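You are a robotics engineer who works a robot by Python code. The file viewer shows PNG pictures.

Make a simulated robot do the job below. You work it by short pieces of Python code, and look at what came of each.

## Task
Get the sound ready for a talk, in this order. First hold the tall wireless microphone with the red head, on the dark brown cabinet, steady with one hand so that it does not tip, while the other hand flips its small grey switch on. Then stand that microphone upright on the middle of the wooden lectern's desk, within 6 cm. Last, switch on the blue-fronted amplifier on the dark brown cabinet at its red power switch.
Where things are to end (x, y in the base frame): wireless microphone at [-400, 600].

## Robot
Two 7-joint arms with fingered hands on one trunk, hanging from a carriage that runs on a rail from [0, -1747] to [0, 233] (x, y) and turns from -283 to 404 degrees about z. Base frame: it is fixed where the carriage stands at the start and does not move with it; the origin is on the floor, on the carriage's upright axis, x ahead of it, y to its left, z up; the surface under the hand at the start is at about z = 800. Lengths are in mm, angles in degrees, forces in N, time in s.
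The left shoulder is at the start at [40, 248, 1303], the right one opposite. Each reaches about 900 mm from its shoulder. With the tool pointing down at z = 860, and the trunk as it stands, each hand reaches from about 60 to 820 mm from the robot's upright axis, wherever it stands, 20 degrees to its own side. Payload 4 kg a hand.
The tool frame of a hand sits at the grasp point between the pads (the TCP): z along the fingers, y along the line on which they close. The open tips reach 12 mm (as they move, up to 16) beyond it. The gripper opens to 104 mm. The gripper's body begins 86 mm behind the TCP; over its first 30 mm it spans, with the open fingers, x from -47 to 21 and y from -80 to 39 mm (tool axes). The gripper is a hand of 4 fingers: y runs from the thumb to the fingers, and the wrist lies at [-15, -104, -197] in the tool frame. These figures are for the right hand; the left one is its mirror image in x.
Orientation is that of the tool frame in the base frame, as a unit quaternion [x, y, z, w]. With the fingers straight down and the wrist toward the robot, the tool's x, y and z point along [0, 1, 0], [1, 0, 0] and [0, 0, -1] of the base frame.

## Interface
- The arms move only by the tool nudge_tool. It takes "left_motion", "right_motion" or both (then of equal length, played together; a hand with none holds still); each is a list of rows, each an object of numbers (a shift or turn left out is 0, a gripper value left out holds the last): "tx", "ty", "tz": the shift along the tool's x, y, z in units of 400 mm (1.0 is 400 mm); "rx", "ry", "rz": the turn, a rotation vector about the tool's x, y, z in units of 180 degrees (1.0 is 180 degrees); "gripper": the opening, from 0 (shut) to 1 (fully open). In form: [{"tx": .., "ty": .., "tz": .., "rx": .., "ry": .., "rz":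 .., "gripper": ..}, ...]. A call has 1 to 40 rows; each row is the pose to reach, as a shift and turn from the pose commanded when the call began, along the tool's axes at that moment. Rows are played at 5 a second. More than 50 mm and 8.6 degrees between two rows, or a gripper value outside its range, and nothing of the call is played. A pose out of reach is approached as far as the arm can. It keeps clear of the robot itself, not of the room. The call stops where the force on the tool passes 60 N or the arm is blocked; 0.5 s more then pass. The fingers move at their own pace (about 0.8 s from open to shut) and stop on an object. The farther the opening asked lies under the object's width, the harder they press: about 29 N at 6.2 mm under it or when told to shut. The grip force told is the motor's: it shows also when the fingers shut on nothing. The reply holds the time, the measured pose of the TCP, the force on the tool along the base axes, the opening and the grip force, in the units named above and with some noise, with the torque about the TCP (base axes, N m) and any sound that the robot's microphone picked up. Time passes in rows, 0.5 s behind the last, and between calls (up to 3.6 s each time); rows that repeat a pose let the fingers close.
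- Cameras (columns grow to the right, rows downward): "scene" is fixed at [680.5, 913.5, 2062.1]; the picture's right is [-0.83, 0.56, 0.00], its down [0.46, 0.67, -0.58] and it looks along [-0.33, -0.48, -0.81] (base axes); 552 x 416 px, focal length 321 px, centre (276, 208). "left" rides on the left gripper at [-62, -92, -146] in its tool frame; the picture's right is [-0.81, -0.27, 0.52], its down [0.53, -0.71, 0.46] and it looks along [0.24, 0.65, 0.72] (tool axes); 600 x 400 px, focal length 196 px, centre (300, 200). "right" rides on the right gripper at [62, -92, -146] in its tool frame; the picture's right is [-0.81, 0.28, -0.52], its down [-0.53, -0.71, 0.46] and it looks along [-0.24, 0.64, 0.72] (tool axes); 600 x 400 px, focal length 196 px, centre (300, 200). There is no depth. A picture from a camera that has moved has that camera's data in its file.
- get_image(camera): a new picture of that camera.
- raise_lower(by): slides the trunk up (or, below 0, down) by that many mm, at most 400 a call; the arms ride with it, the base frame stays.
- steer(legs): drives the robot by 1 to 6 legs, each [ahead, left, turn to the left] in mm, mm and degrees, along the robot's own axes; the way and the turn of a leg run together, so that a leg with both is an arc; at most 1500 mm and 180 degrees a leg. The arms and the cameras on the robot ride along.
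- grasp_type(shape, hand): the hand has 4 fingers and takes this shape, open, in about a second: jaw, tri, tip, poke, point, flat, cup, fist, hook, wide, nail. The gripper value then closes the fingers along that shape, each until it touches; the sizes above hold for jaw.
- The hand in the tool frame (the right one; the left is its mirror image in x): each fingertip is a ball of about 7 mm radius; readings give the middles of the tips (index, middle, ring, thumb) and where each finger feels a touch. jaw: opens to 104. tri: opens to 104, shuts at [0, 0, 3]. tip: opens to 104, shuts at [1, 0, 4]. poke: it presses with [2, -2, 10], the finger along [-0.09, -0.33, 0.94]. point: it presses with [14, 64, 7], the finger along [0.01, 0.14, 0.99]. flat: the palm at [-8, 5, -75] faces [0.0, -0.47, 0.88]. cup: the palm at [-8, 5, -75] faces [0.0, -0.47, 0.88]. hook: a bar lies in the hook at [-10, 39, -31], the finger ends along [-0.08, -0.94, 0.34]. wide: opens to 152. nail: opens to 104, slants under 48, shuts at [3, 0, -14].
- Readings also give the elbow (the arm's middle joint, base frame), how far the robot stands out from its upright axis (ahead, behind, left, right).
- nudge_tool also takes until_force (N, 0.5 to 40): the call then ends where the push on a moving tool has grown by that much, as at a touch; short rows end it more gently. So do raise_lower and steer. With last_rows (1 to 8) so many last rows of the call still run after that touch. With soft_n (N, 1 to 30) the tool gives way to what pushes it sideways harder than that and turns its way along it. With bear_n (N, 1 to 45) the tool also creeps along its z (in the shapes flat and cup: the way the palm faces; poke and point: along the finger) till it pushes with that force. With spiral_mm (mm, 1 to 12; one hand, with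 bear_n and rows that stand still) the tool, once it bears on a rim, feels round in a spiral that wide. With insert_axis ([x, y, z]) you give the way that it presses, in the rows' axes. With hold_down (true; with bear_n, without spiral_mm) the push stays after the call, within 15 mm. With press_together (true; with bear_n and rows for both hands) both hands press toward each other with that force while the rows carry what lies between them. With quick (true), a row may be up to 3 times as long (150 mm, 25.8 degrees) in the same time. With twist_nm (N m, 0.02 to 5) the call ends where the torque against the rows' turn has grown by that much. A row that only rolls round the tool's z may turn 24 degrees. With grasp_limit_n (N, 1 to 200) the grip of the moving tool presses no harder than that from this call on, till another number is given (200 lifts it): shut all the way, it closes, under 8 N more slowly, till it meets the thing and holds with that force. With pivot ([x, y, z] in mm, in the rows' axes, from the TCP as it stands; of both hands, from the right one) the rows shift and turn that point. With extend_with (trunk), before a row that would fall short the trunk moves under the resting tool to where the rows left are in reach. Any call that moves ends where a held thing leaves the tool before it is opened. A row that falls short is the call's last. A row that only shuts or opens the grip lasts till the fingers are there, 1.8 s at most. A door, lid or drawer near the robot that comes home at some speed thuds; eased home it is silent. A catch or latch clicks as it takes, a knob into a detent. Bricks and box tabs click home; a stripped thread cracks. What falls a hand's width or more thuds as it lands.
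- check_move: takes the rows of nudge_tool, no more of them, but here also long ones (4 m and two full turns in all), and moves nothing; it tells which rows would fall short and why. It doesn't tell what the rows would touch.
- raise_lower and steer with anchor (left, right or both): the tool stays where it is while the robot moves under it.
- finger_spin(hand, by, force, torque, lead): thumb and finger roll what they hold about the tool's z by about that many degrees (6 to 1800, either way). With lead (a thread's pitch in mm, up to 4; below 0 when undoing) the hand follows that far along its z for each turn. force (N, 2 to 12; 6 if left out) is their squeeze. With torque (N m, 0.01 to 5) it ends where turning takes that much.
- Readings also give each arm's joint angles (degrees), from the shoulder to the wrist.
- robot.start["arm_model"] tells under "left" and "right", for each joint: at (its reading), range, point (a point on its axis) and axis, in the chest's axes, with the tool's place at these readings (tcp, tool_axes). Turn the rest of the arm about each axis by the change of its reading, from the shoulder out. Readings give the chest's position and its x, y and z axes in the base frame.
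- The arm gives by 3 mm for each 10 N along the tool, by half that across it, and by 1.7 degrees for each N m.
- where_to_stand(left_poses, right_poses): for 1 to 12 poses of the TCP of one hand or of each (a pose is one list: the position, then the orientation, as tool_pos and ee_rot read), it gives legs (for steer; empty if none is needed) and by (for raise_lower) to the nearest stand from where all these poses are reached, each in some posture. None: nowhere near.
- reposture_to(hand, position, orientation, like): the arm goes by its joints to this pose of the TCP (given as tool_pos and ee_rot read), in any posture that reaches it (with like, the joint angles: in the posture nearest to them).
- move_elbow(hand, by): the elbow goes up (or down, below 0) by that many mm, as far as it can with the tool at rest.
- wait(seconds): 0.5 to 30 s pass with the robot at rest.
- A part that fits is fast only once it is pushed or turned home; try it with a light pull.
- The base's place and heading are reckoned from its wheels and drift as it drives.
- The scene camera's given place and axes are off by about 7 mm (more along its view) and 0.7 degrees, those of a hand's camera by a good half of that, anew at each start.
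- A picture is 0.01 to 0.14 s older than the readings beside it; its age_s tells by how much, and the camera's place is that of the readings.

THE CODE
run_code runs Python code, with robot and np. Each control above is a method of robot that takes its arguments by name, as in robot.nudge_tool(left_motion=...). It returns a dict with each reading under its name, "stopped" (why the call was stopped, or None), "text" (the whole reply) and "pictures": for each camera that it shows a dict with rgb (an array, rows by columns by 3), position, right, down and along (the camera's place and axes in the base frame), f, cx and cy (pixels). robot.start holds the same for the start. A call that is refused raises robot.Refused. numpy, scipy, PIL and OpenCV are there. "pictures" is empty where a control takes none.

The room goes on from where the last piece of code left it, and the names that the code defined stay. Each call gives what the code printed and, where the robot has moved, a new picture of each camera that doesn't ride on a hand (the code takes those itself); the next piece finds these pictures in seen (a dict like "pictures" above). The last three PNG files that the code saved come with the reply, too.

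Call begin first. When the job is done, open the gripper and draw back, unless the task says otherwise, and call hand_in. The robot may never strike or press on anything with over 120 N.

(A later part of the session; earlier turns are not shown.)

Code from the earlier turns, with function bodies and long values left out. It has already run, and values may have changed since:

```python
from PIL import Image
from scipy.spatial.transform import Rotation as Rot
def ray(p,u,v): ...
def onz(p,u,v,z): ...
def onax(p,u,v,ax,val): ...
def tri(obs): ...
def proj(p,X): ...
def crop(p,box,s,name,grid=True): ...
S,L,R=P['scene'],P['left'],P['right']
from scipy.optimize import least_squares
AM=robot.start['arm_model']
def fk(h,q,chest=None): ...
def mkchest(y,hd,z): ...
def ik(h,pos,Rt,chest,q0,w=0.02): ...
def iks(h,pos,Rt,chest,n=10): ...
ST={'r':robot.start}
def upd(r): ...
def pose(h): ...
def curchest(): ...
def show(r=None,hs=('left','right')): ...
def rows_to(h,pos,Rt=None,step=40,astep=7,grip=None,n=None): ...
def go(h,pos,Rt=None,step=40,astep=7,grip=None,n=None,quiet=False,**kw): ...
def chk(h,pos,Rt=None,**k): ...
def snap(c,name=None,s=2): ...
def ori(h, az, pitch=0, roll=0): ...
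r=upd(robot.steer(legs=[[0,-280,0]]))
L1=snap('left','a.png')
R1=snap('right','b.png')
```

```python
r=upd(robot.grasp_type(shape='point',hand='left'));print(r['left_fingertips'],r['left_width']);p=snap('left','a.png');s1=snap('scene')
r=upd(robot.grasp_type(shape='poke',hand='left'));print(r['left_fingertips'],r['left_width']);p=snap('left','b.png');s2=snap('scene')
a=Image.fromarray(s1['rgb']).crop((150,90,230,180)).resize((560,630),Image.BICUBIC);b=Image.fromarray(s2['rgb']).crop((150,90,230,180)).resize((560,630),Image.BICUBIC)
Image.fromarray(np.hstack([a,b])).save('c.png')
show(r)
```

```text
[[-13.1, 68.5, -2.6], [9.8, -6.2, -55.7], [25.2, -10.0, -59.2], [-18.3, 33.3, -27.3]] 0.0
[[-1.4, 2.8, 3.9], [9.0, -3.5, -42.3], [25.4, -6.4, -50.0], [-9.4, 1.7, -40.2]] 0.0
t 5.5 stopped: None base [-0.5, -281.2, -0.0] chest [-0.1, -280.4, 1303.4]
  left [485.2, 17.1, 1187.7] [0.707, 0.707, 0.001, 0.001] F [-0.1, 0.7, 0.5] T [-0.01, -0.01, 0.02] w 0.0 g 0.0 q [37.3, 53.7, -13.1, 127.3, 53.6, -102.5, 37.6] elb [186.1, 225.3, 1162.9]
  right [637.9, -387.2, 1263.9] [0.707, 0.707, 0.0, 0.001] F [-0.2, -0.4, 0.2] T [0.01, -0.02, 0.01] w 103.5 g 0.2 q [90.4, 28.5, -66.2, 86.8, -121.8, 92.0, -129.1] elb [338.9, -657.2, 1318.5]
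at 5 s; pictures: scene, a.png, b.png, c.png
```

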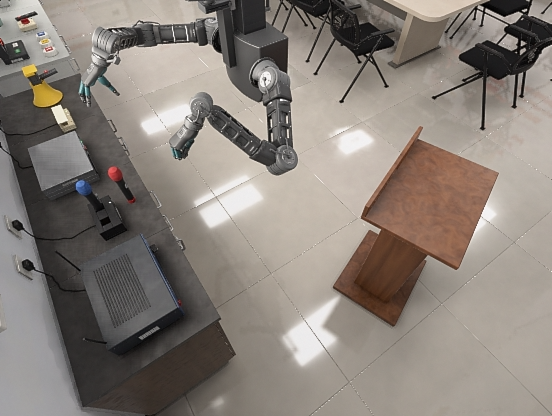

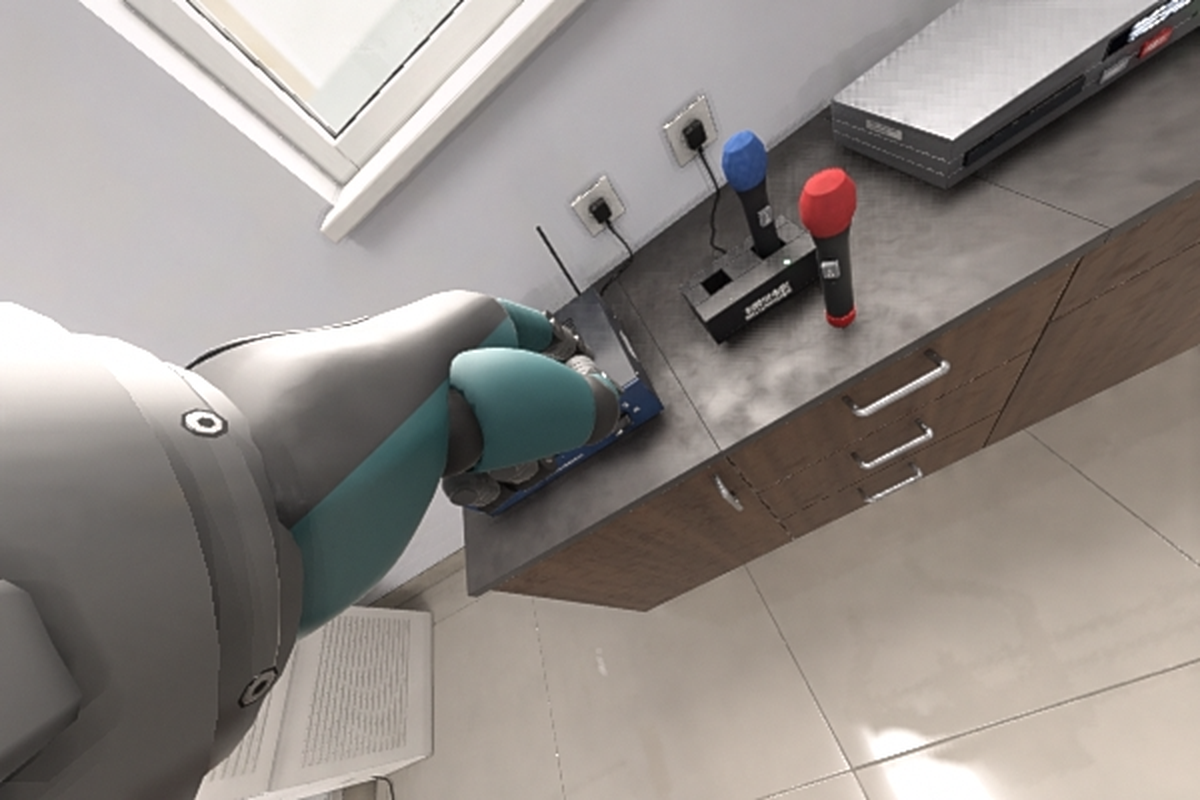

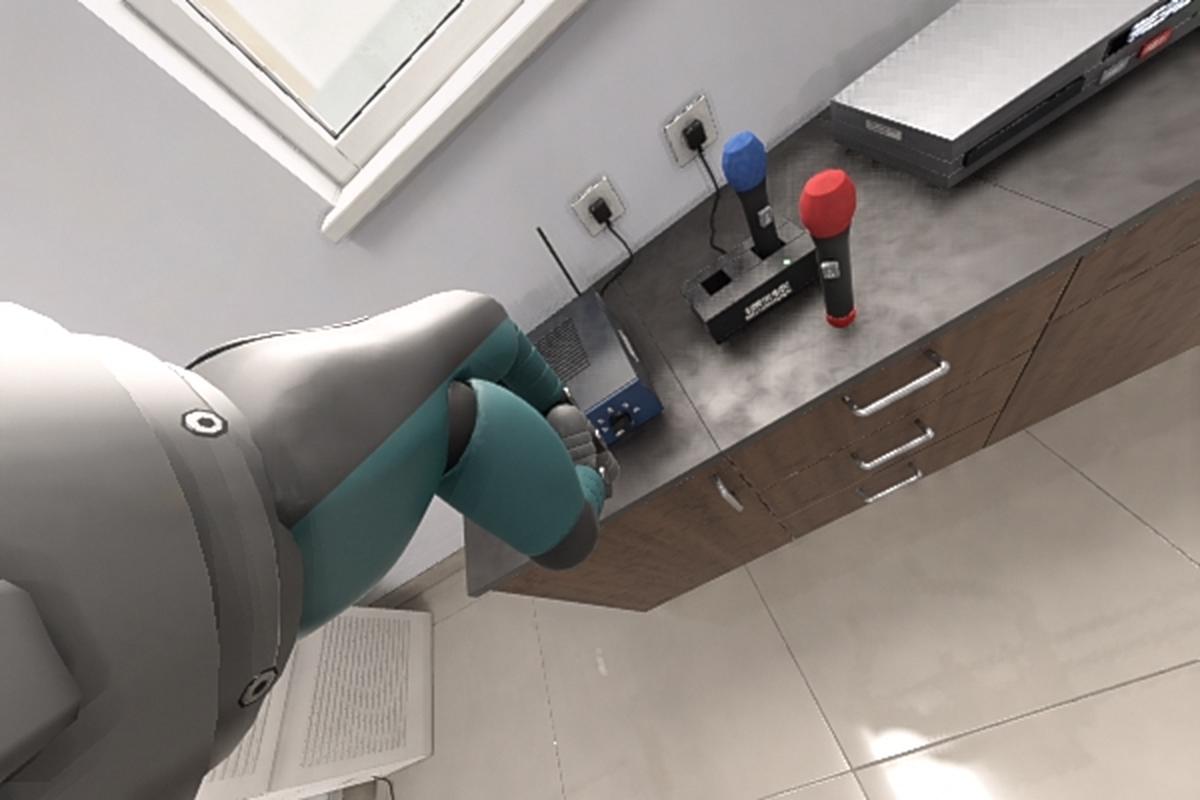

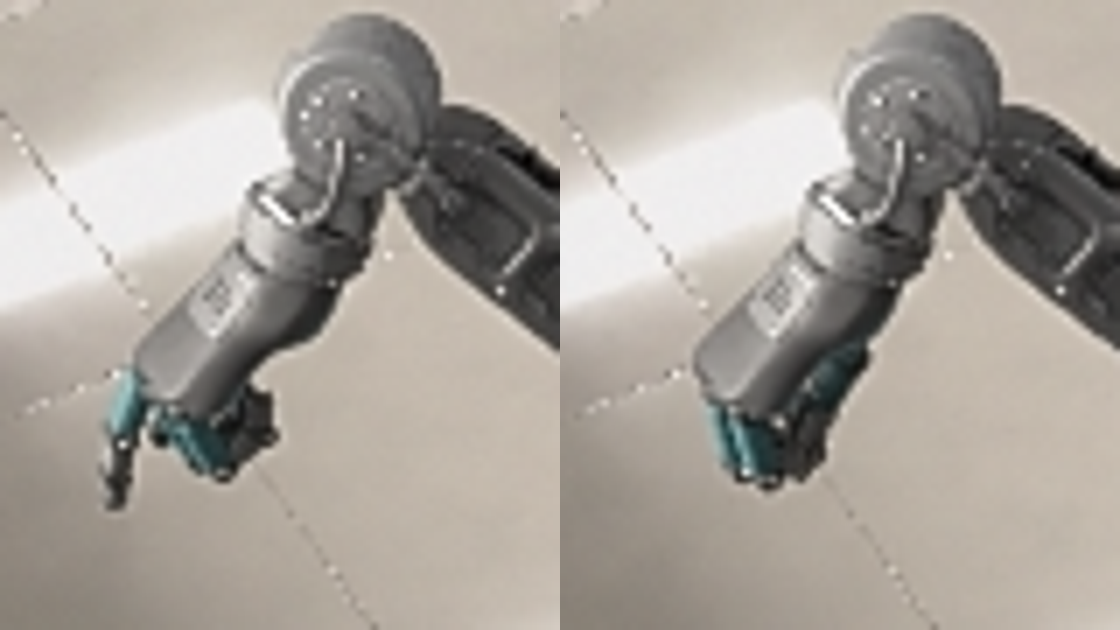

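```python
r=upd(robot.grasp_type(shape='point',hand='left'))
r=upd(robot.raise_lower(by=-80));show(r)
MIC=np.array([740,-251.,0]);RG=ori('right',65)
pre=MIC+[0,0,970]-RG[:,2]*150
print(pre);chk('right',pre,RG)
RL=ori('left',-48,30,90)
for o in iks('left',np.array([724,-233,934.])-RL@[-13,68.5,-2.6],RL,curchest(),8)[:5]: print('   ',o)
nrm=np.array([np.cos(np.radians(132)),np.sin(np.radians(132)),0])
preL=np.array([724,-233,950.])+nrm*130-RL@[-13,68.5,-2.6];print(preL)
chk('left',preL,RL)
```

```text
t 8.6 stopped: None base [-0.5, -281.2, -0.0] chest [-1.3, -280.2, 1224.6]
  left [485.0, 18.3, 1108.0] [0.707, 0.707, 0.0, 0.0] F [0.2, 0.1, -1.0] T [-0.01, -0.01, 0.01] w 0.0 g 0.2 q [37.1, 53.5, -12.9, 127.3, 53.4, -102.6, 37.4] elb [181.5, 223.2, 1085.2]
  right [639.3, -386.8, 1184.0] [0.707, 0.707, 0.0, 0.001] F [-0.4, 0.4, 0.1] T [0.06, 0.0, 0.03] w 103.5 g 0.0 q [90.2, 28.4, -66.0, 86.7, -122.0, 92.1, -129.1] elb [338.8, -658.2, 1236.4]
[ 676.61 -386.95  970.  ]
every row is in reach
right fingertips at the last pose, as now bent (base frame): [[729.0, -408.0, 975.0], [731.0, -408.0, 958.0], [729.0, -411.0, 941.0], [623.0, -360.0, 969.0]]
    (array([ 46.96,  25.43, -66.37,  51.34,  15.48,  36.97,  39.11]), np.float64(48.43104678029644), array([ 270.13,   81.91, 1025.39]))
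    (array([ 39.91,  21.26, -48.22,  51.34,  -9.69,  36.61,  51.01]), np.float64(44.26374234413939), array([253.77,  64.33, 999.47]))
    (array([  30.67,    2.24,   -3.01,   51.36,  110.02,  -49.27, -107.  ]), np.float64(25.239248672804884), array([230.5 , -20.88, 961.38]))
    (array([  59.72,   27.29,  -95.27,   51.36, -130.05,  -42.79, -154.98]), np.float64(17.024092069501876), array([ 298.42,   89.58, 1069.72]))
[ 625.26 -103.91  889.38]
every row is in reach
left fingertips at the last pose, as now bent (base frame): [[636.0, -136.0, 944.0], [596.0, -58.0, 912.0], [604.0, -43.0, 913.0], [607.0, -109.0, 930.0]]
at 9 s; pictures: scene
```

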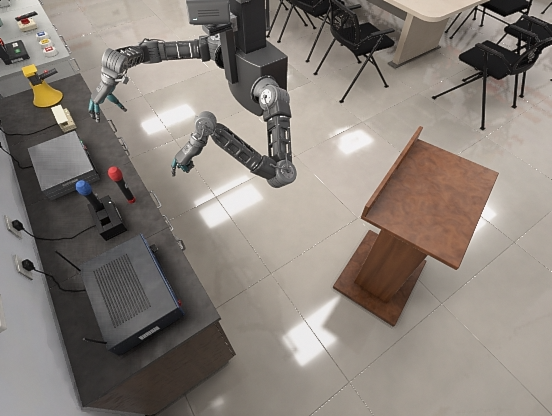

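```python
print(ST['r']['left_fingertips'])
go('right',pre,RG,step=25,astep=6)
go('left',preL+[-20,20,20],RL,step=25,astep=6)
print(ST['r']['left_fingertips'])
L2=snap('left','a.png');R2=snap('right','b.png')
```

```text
[[-14.1, 62.7, 0.5], [7.9, -7.2, -56.6], [24.8, -9.1, -63.1], [-17.9, 31.7, -26.8]]
t 13.0 stopped: None base [-0.5, -281.2, -0.0] chest [-0.4, -279.9, 1223.7]
  right [676.1, -385.7, 971.1] [0.596, 0.379, 0.596, -0.382] F [0.6, -0.5, 0.3] T [-0.02, 0.02, 0.01] w 103.7 g 0.0 q [23.4, 29.1, -34.4, 87.6, -148.2, 2.5, -85.3] elb [178.5, -669.0, 963.0]
  > right joints allow a turn about the tool's z of: [160.0, -90.0]
t 16.2 stopped: None base [-0.5, -281.2, -0.0] chest [-0.6, -279.6, 1223.4]
  left [605.2, -83.2, 910.1] [0.809, 0.309, 0.18, 0.466] F [0.1, 0.8, -0.2] T [0.0, 0.0, -0.02] w 0.0 g 0.0 q [8.5, 22.0, -3.1, 85.3, 119.1, -47.1, -92.6] elb [114.5, 84.6, 929.4]
  > left joints allow a turn about the tool's z of: [130.0, -80.0]
[[-14.1, 62.7, 0.5], [7.9, -7.2, -56.6], [24.8, -9.1, -63.1], [-17.9, 31.7, -26.8]]
at 16 s; pictures: scene, a.png, b.png
```

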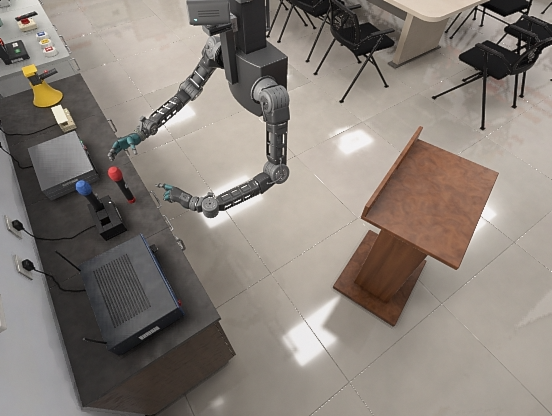

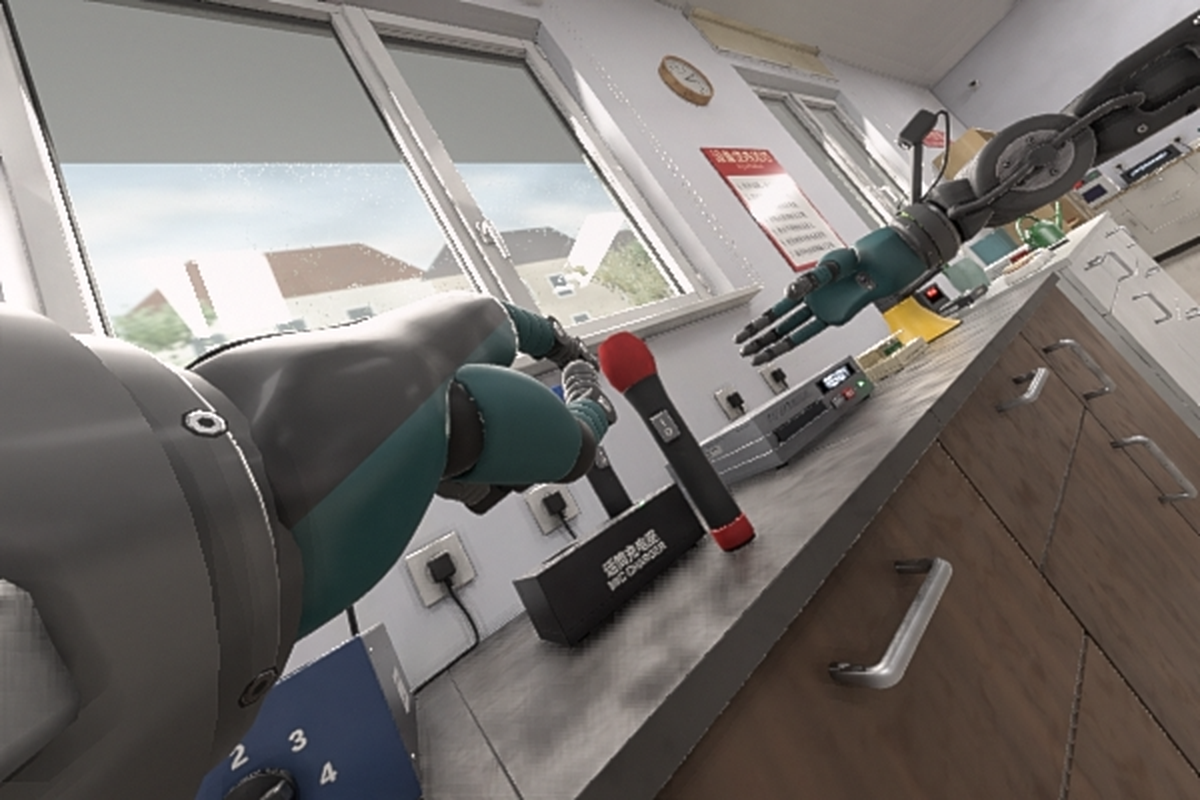

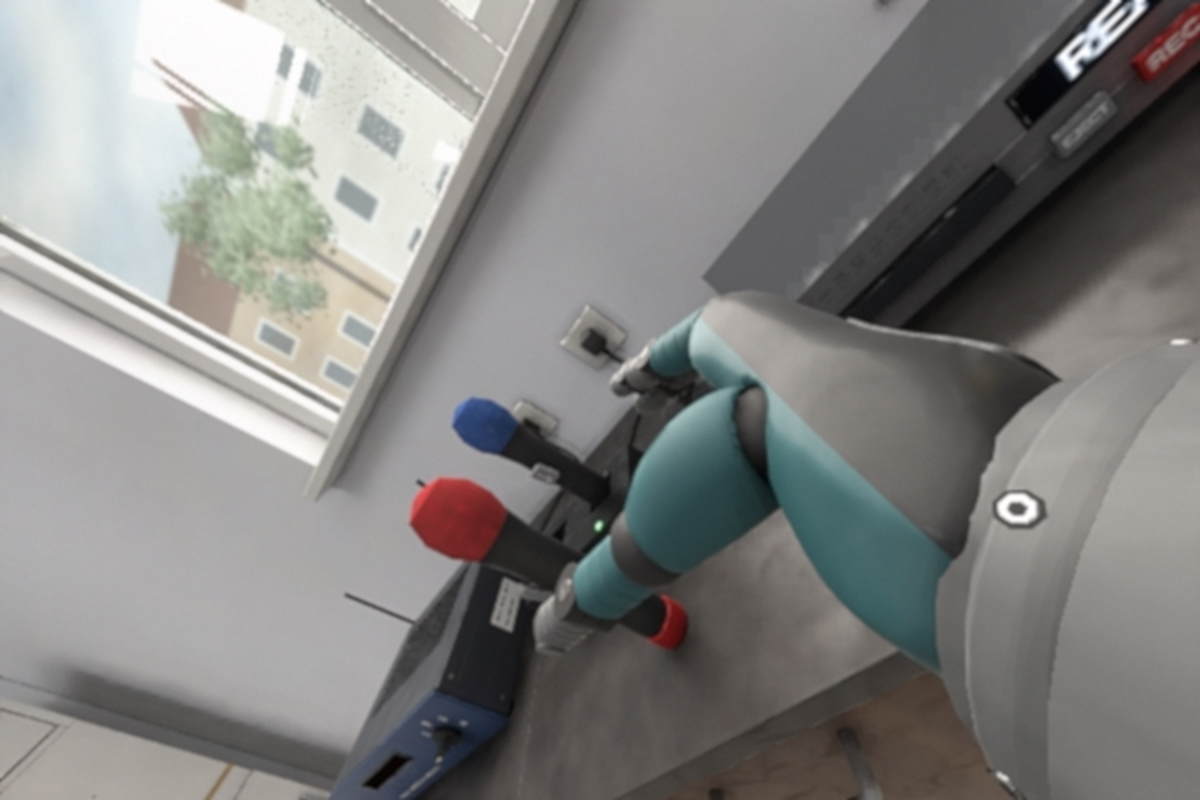

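```python
import cv2
from PIL import ImageDraw
def rect(p,c,u,v,ur,vr,s=4,st=10):
    c=np.array(c,float);u=np.array(u,float);v=np.array(v,float)
    U,V=np.meshgrid(np.arange(ur[0],ur[1],1/s),np.arange(vr[1],vr[0],-1/s))
    X=c+U[...,None]*u+V[...,None]*v-p['position'];z=X@p['along']
    mx=(p['cx']+p['f']*(X@p['right'])/z-0.5).astype(np.float32);my=(p['cy']+p['f']*(X@p['down'])/z-0.5).astype(np.float32)
    im=Image.fromarray(cv2.remap(np.ascontiguousarray(p['rgb']),mx,my,cv2.INTER_CUBIC));d=ImageDraw.Draw(im)
    for a in range(int(np.ceil(ur[0]/st))*st,int(ur[1]),st):
        x=(a-ur[0])*s;d.line([(x,0),(x,8)],fill=(255,255,0))
        if a%(2*st)==0:d.text((x+2,8),str(a),fill=(255,255,0))
    for b in range(int(np.ceil(vr[0]/st))*st,int(vr[1]),st):
        y=(vr[1]-b)*s;d.line([(0,y),(8,y)],fill=(255,255,0));d.text((10,y-5),str(b),fill=(255,255,0))
    x=-ur[0]*s
    for y in range(0,im.height,12): d.line([(x,y),(x,y+3)],fill=(0,255,0))
    return np.array(im)
def facing(p,c):
    d=np.array(c,float)-p['position'];d[2]=0;d/=np.linalg.norm(d);return np.array([d[1],-d[0],0])
def gam(a,g=0.7): return (255*(a/255.)**g).astype(np.uint8)
ims=[]
for p in (L2,R2,L1,R1):
    u=facing(p,MIC);print(u,p['position']);ims.append(rect(p,MIC,u,[0,0,1],(-45,45),(780,1060),4))
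Image.fromarray(gam(np.hstack(ims))).save('a.png')
crop(L2,(312,190,352,235),20,'b.png')
```

```text
[-0.65 -0.76  0.  ] [442.5   3.3 904. ]
[ 0.74 -0.68  0.  ] [ 529.7 -479.  1031.6]
[-0.51 -0.86  0.  ] [ 391.6  -45.8 1334.5]
[ 0.36 -0.93  0.  ] [ 545.  -326.  1409.4]
at 16 s; pictures: a.png, b.png
```

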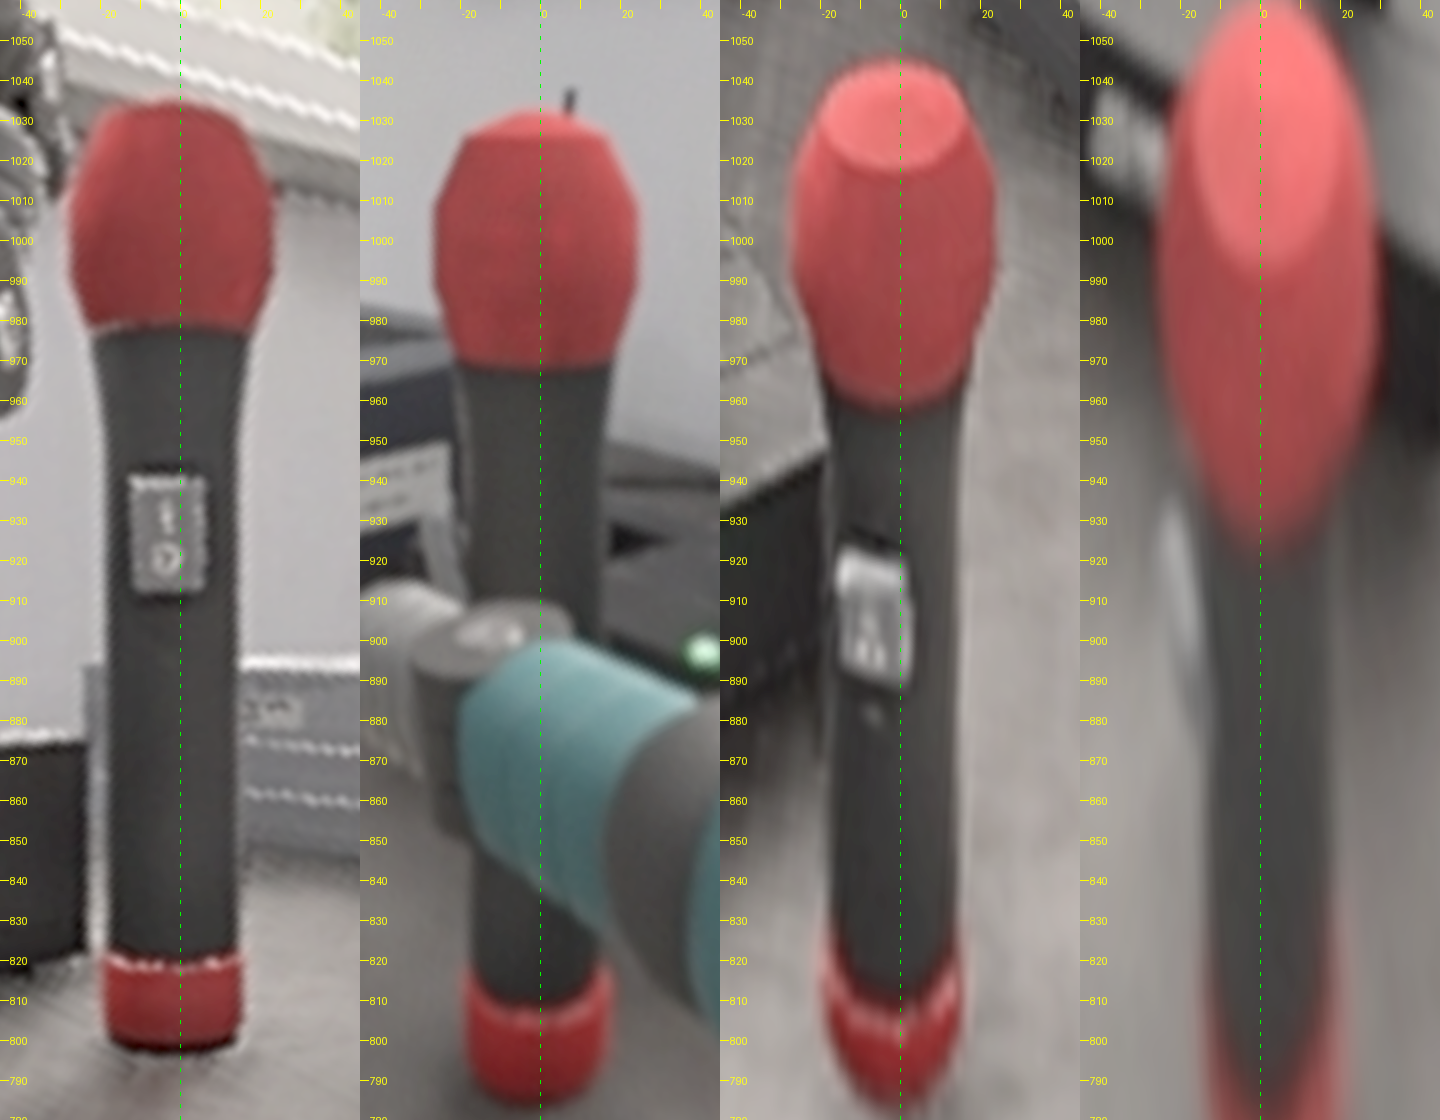

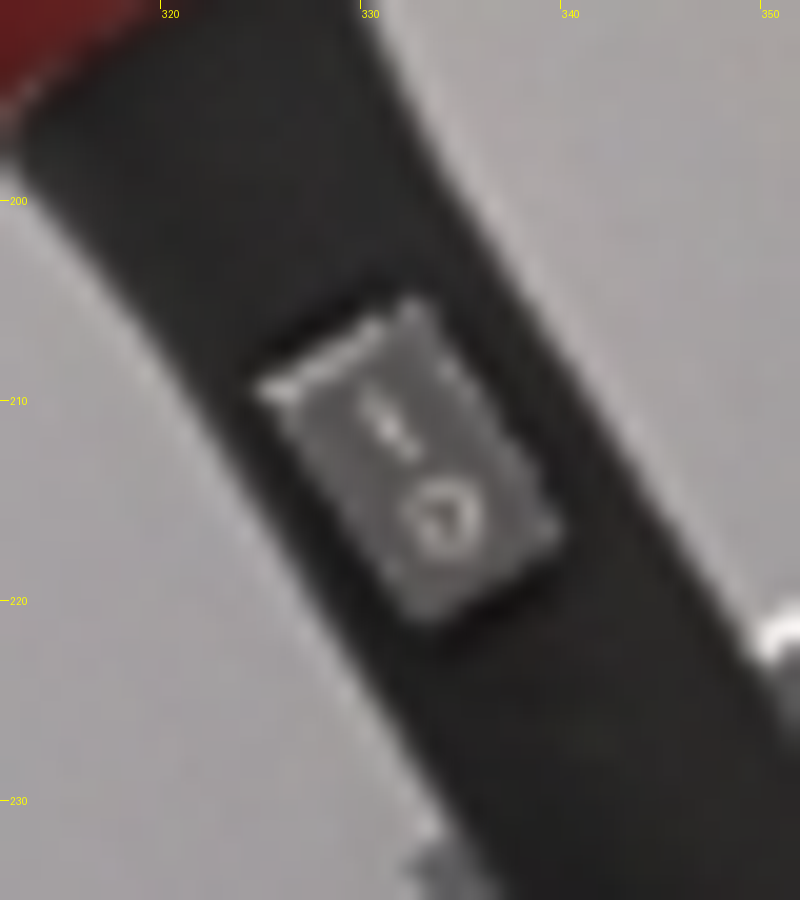

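```python
MIC=np.array([740.5,-249.7,0]);RG=ori('right',68)
G=MIC+[0,0,965]
go('right',G-RG[:,2]*60,RG,step=20)
go('right',G+RG[:,2]*1,RG,step=12,until_force=4)
L3=snap('left');R3=snap('right','b.png')
crop(L3,(280,130,420,290),6,'a.png')
p,Rr=pose('right');print(Rr.T@(G-p))
```

```text
t 17.8 stopped: None base [-0.5, -281.2, -0.0] chest [-0.6, -280.1, 1223.4]
  right [718.5, -307.2, 965.3] [0.587, 0.394, 0.587, -0.395] F [-0.1, 0.2, 0.2] T [-0.02, 0.03, -0.02] w 103.7 g 0.1 q [34.4, 18.8, -42.1, 72.7, -147.9, 0.0, -86.8] elb [238.9, -616.4, 978.4]
  > right joints allow a turn about the tool's z of: [130.0, -60.0]
t 21.4 stopped: None base [-0.5, -281.2, -0.0] chest [-0.5, -280.0, 1223.4]
  right [740.9, -248.7, 964.2] [0.585, 0.396, 0.585, -0.397] F [0.9, -0.1, -0.8] T [0.01, -0.02, -0.01] w 103.7 g 0.0 q [39.3, 9.4, -43.1, 61.8, -149.1, -1.7, -89.1] elb [260.2, -560.6, 983.2]
  > right joints allow a turn about the tool's z of: [110.0, -40.0]
[ 0.8  -0.   -1.08]
at 21 s; pictures: scene, b.png, a.png
```

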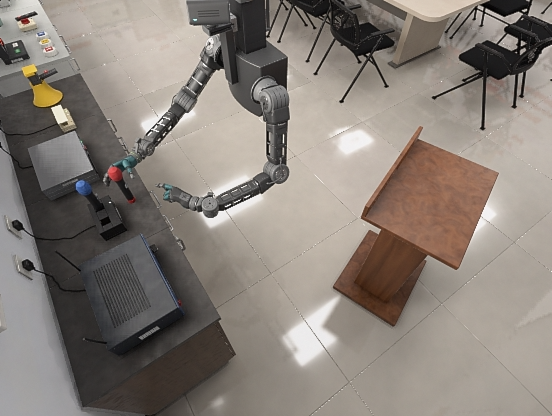

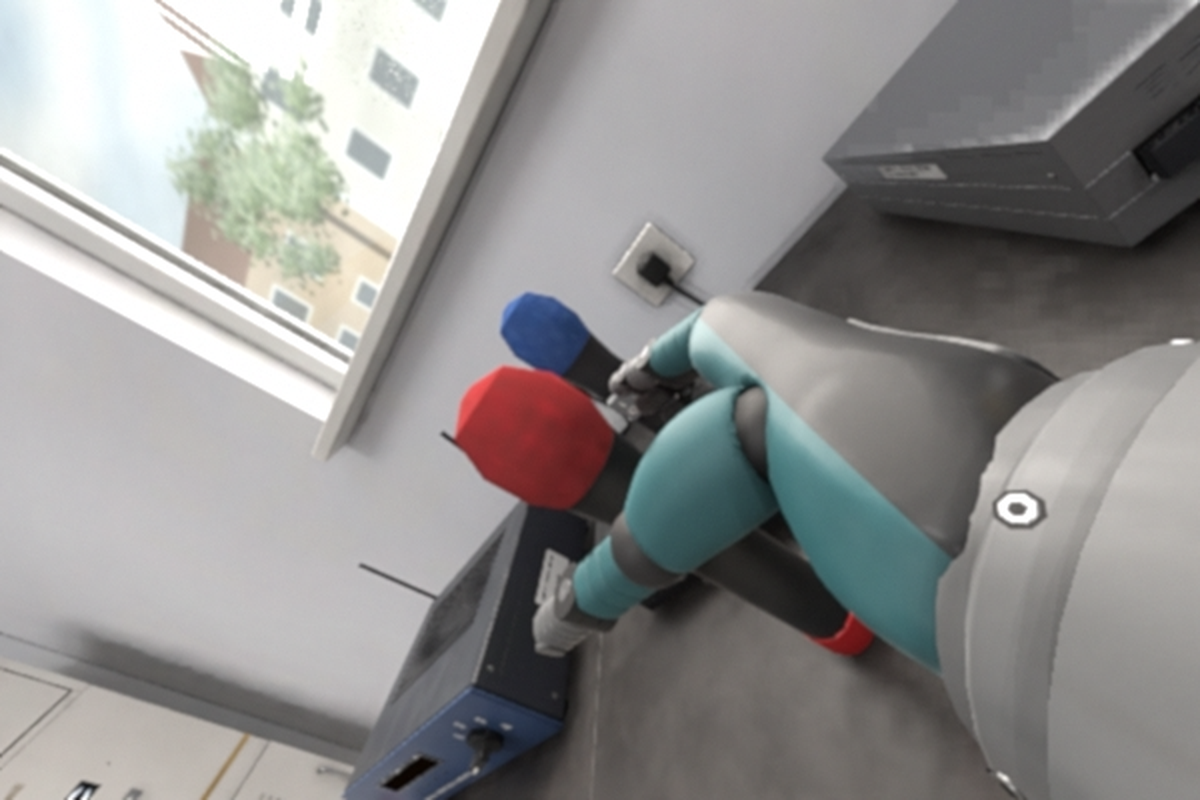

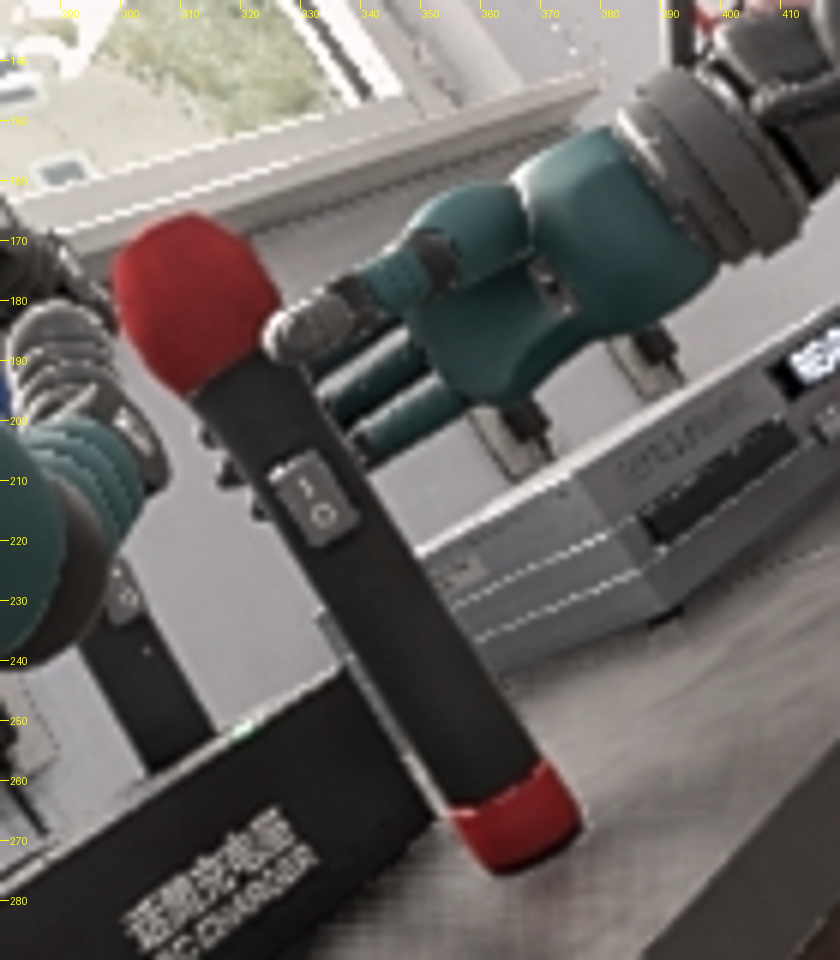

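```python
def grip(h,vals,**kw):
    r=upd(robot.nudge_tool(**{h+'_motion':[{'gripper':float(v)} for v in vals]},**kw));show(r,(h,));print(r[h+'_fingertips']);return r
grip('right',[0.85,0.7,0.6,0.52,0.52])
L3=snap('left');R3=snap('right')
ims=[]
for p in (L3,R3):
    u=facing(p,MIC);ims.append(rect(p,MIC,u,[0,0,1],(-70,70),(780,1060),4))
Image.fromarray(gam(np.hstack(ims))).save('a.png')
```

```text
t 24.0 stopped: None base [-0.5, -281.2, -0.0] chest [-0.4, -279.9, 1223.4]
  right [741.0, -248.6, 964.4] [0.585, 0.396, 0.585, -0.397] F [0.4, -0.1, 0.0] T [-0.01, 0.0, 0.01] w 54.3 g 0.1 q [39.3, 9.4, -43.1, 61.8, -149.1, -1.7, -89.1] elb [260.2, -560.6, 983.2]
  > left_mean force: [0.1, -0.19, 0.07]
  > right_mean force: [0.1, -0.03, -0.3]
  > right joints allow a turn about the tool's z of: [110.0, -40.0]
[[5.7, 34.3, 4.0], [-11.1, 35.6, 4.3], [-27.1, 34.2, 0.0], [0.0, -35.6, 3.3]]
at 24 s; pictures: scene, a.png
```

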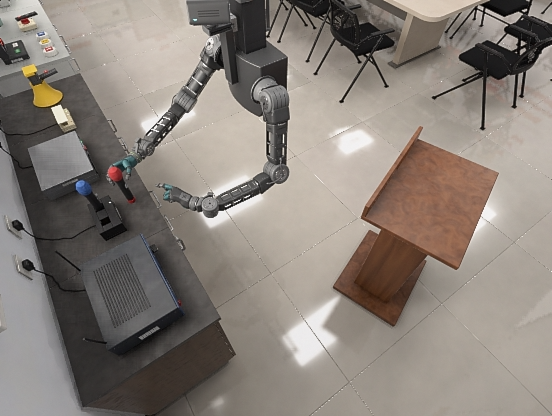

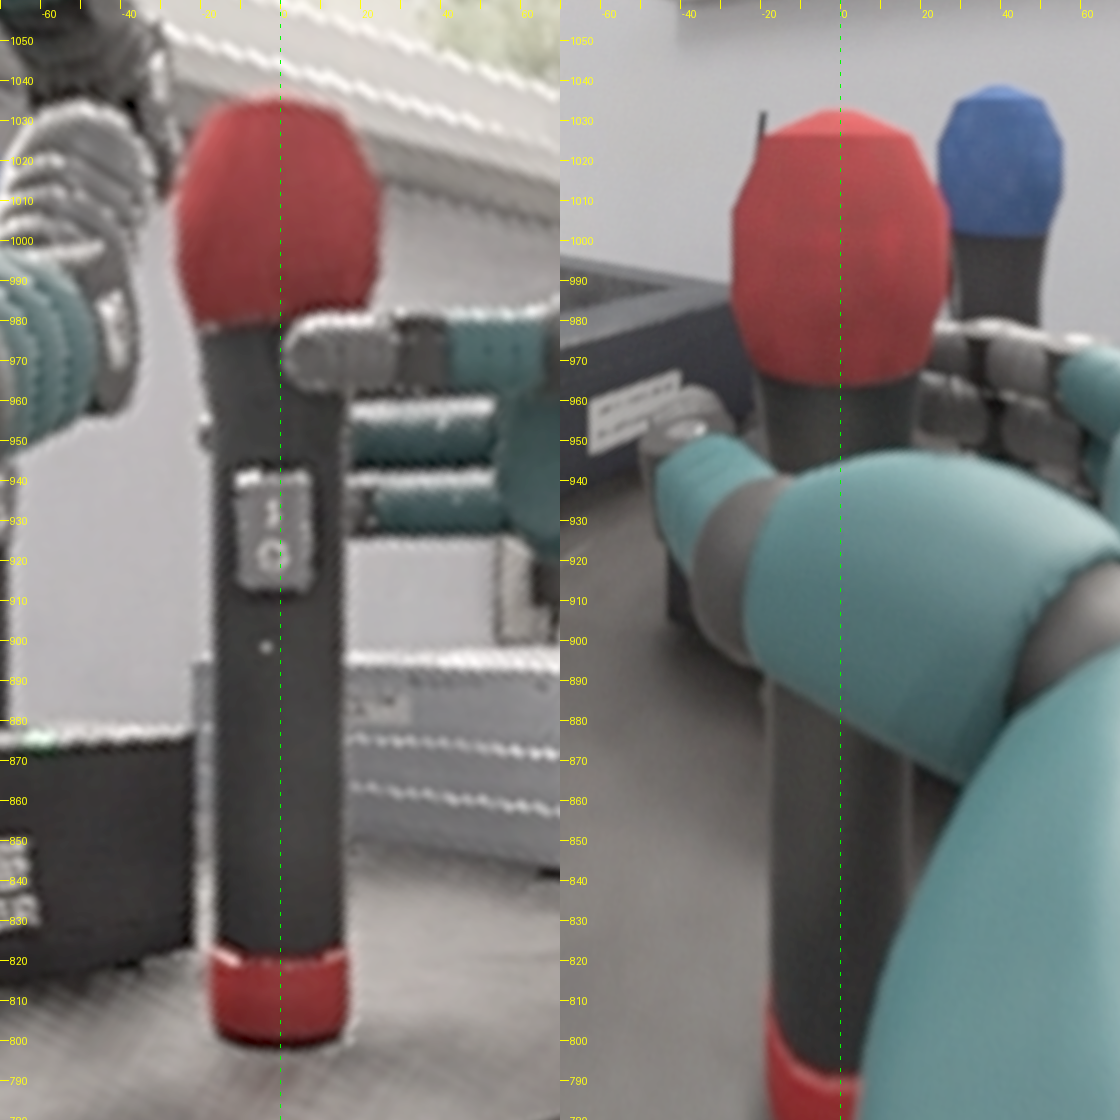

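```python
grip('right',[0.46,0.40,0.34,0.2,0.0,0.0],grasp_limit_n=6)
L4=snap('left')
grip('right',[0.0,0.0,0.0],grasp_limit_n=20)
L5=snap('left');R5=snap('right')
ims=[]
for p in (L4,L5,R5):
    u=facing(p,MIC);ims.append(rect(p,MIC,u,[0,0,1],(-55,55),(780,1060),4))
Image.fromarray(gam(np.hstack(ims))).save('a.png')
```

```text
t 26.3 stopped: None base [-0.5, -281.2, -0.0] chest [-0.4, -279.9, 1223.4]
  right [741.1, -248.7, 964.3] [0.586, 0.395, 0.586, -0.397] F [0.1, 0.2, 0.3] T [0.02, -0.03, 0.03] w 34.8 g 5.9 q [39.3, 9.4, -43.1, 61.7, -149.1, -1.7, -89.1] elb [260.2, -560.6, 983.2]
  > left_mean force: [-0.23, 0.13, -0.19]
  > right_mean force: [0.18, -0.12, -0.04]
  > right_touch: [[6.3, 20.5, 2.7], [-9.9, 19.0, 2.6], [-26.5, 18.0, 0.5], [0.9, -19.3, 2.0]]
  > right joints allow a turn about the tool's z of: [110.0, -40.0]
[[5.7, 26.2, 4.0], [-10.9, 25.0, 4.3], [-27.0, 23.9, -0.4], [0.2, -23.9, 3.5]]
t 27.2 stopped: None base [-0.5, -281.2, -0.0] chest [-0.4, -279.9, 1223.4]
  right [741.0, -248.6, 964.1] [0.585, 0.396, 0.586, -0.397] F [-0.2, 0.1, 0.9] T [0.0, -0.07, -0.02] w 32.3 g 19.8 q [39.3, 9.4, -43.2, 61.7, -149.1, -1.8, -89.1] elb [260.2, -560.6, 983.2]
  > left_mean force: [-0.03, -0.35, -0.06]
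  > right_mean force: [0.51, 0.34, -0.1]
  > right_touch: [[7.1, 20.6, 3.2], [-10.2, 19.2, 3.7], [-28.1, 19.5, -0.8], [1.6, -17.6, 2.0]]
  > right joints allow a turn about the tool's z of: [110.0, -40.0]
[[5.9, 25.8, 4.1], [-11.4, 24.1, 2.8], [-28.4, 23.4, 0.2], [0.1, -22.8, 2.7]]
at 27 s; pictures: scene, a.png
```

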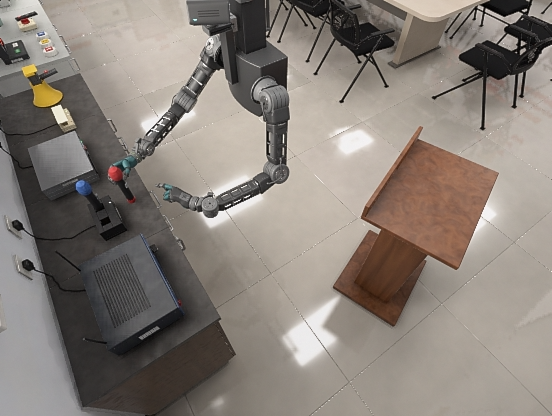

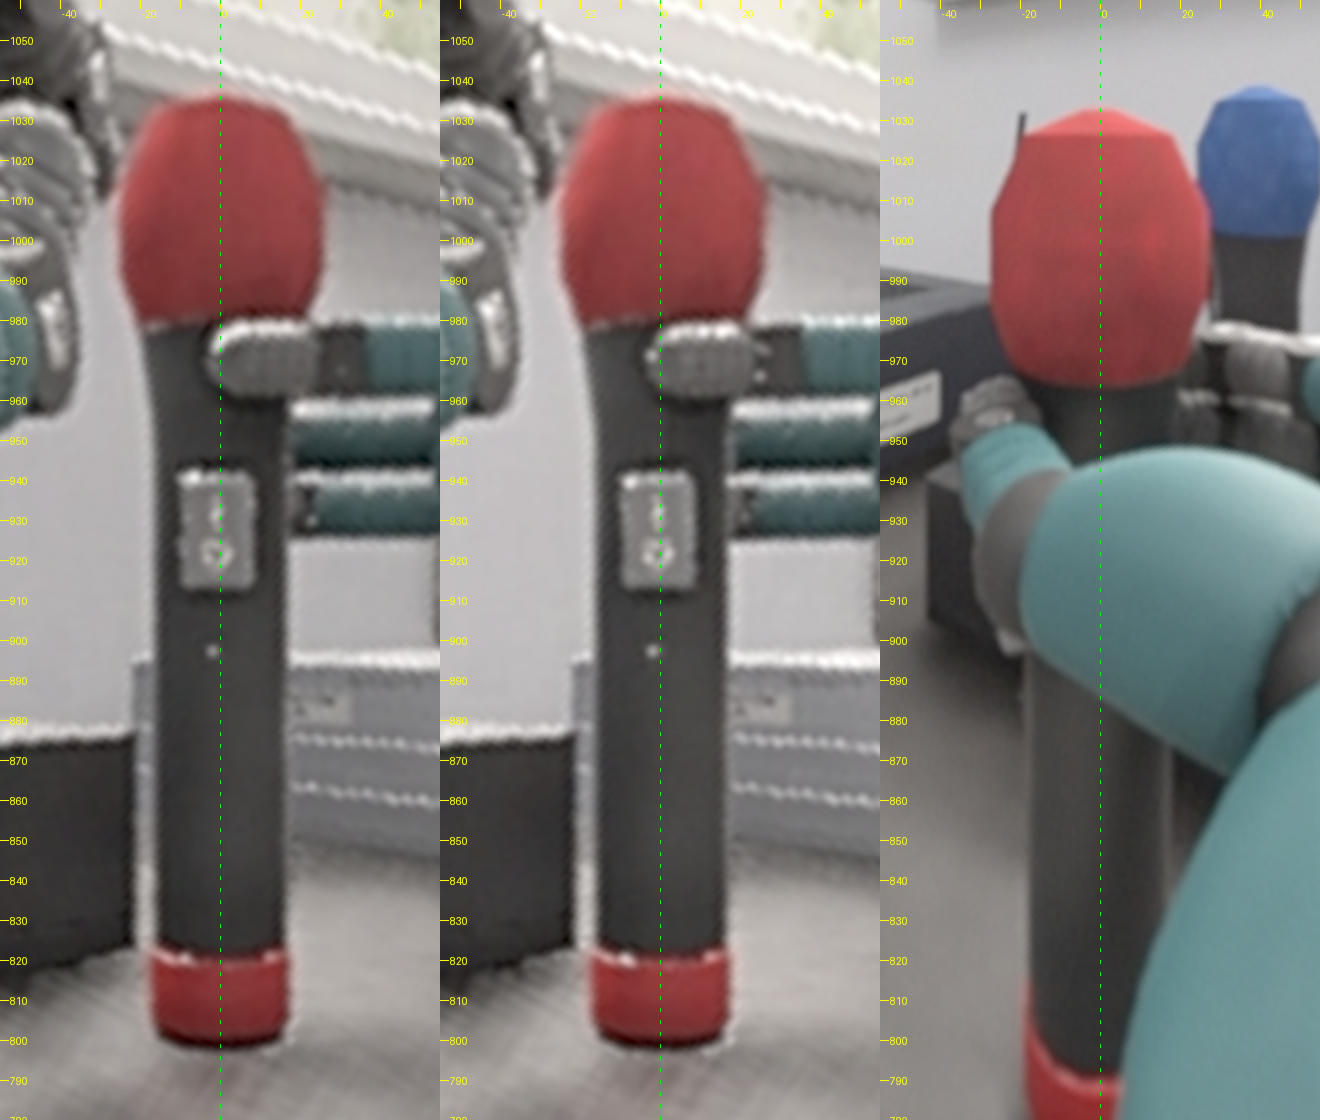

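```python
nrm=np.array([np.cos(np.radians(137)),np.sin(np.radians(137)),0]);RL=ori('left',-43,27,90)
tipL=np.array([-14.1,62.7,0.5])
SW=MIC+nrm*22+[0,0,933]
tgt=SW+nrm*(7+25)-RL@tipL
chk('left',tgt,RL)
go('left',SW+nrm*(7+70)-RL@tipL,RL,step=20)
L6=snap('left')
go('left',tgt,RL,step=10,until_force=3)
L7=snap('left','b.png');R7=snap('right')
ims=[]
for p in (L6,L7,R7):
    u=facing(p,MIC);ims.append(rect(p,MIC+nrm*22,u,[0,0,1],(-70,40),(870,1000),5))
Image.fromarray(gam(np.hstack(ims))).save('a.png')
show()
```

```text
every row is in reach
left fingertips at the last pose, as now bent (base frame): [[702.0, -212.0, 934.0], [657.0, -139.0, 897.0], [664.0, -123.0, 898.0], [672.0, -188.0, 917.0]]
t 28.8 stopped: None base [-0.5, -281.2, -0.0] chest [-0.4, -279.9, 1223.8]
  left [656.8, -152.9, 877.4] [0.782, 0.339, 0.209, 0.479] F [0.0, 0.0, -0.1] T [-0.01, 0.04, 0.0] w 0.0 g 0.2 q [15.6, 11.0, -7.3, 72.4, 121.5, -41.5, -106.5] elb [157.2, 27.1, 924.8]
  > right_touch: [[6.4, 20.9, 3.3], [-10.2, 18.7, 2.6], [-27.8, 19.4, -1.2], [1.3, -18.5, 1.4]]
  > left joints allow a turn about the tool's z of: [130.0, -90.0]
t 31.6 stopped: None base [-0.5, -281.2, -0.0] chest [-0.5, -279.9, 1223.8]
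  left [690.1, -181.2, 877.7] [0.782, 0.339, 0.209, 0.479] F [1.1, -0.7, -0.1] T [0.01, -0.02, 0.02] w 0.0 g 0.0 q [22.3, 6.7, -7.8, 63.4, 120.3, -41.8, -109.5] elb [191.2, -0.5, 938.8]
  > right_touch: [[6.7, 20.9, 2.6], [-10.4, 18.1, 3.7], [-27.3, 19.2, -1.1], [0.7, -18.0, 2.8]]
  > left joints allow a turn about the tool's z of: [120.0, -100.0]
t 31.6 stopped: None base [-0.5, -281.2, -0.0] chest [-0.5, -279.9, 1223.8]
  left [690.1, -181.2, 877.7] [0.782, 0.339, 0.209, 0.479] F [1.1, -0.7, -0.1] T [0.01, -0.02, 0.02] w 0.0 g 0.0 q [22.3, 6.7, -7.8, 63.4, 120.3, -41.8, -109.5] elb [191.2, -0.5, 938.8]
  right [740.8, -248.5, 964.0] [0.585, 0.396, 0.585, -0.397] F [0.8, 0.0, -1.0] T [0.01, -0.03, 0.02] w 32.0 g 19.9 q [39.3, 9.4, -43.2, 61.6, -149.1, -1.8, -89.1] elb [259.8, -562.6, 985.1]
  > right_touch: [[6.7, 20.9, 2.6], [-10.4, 18.1, 3.7], [-27.3, 19.2, -1.1], [0.7, -18.0, 2.8]]
  > left joints allow a turn about the tool's z of: [120.0, -100.0]
at 32 s; pictures: scene, b.png, a.png
```

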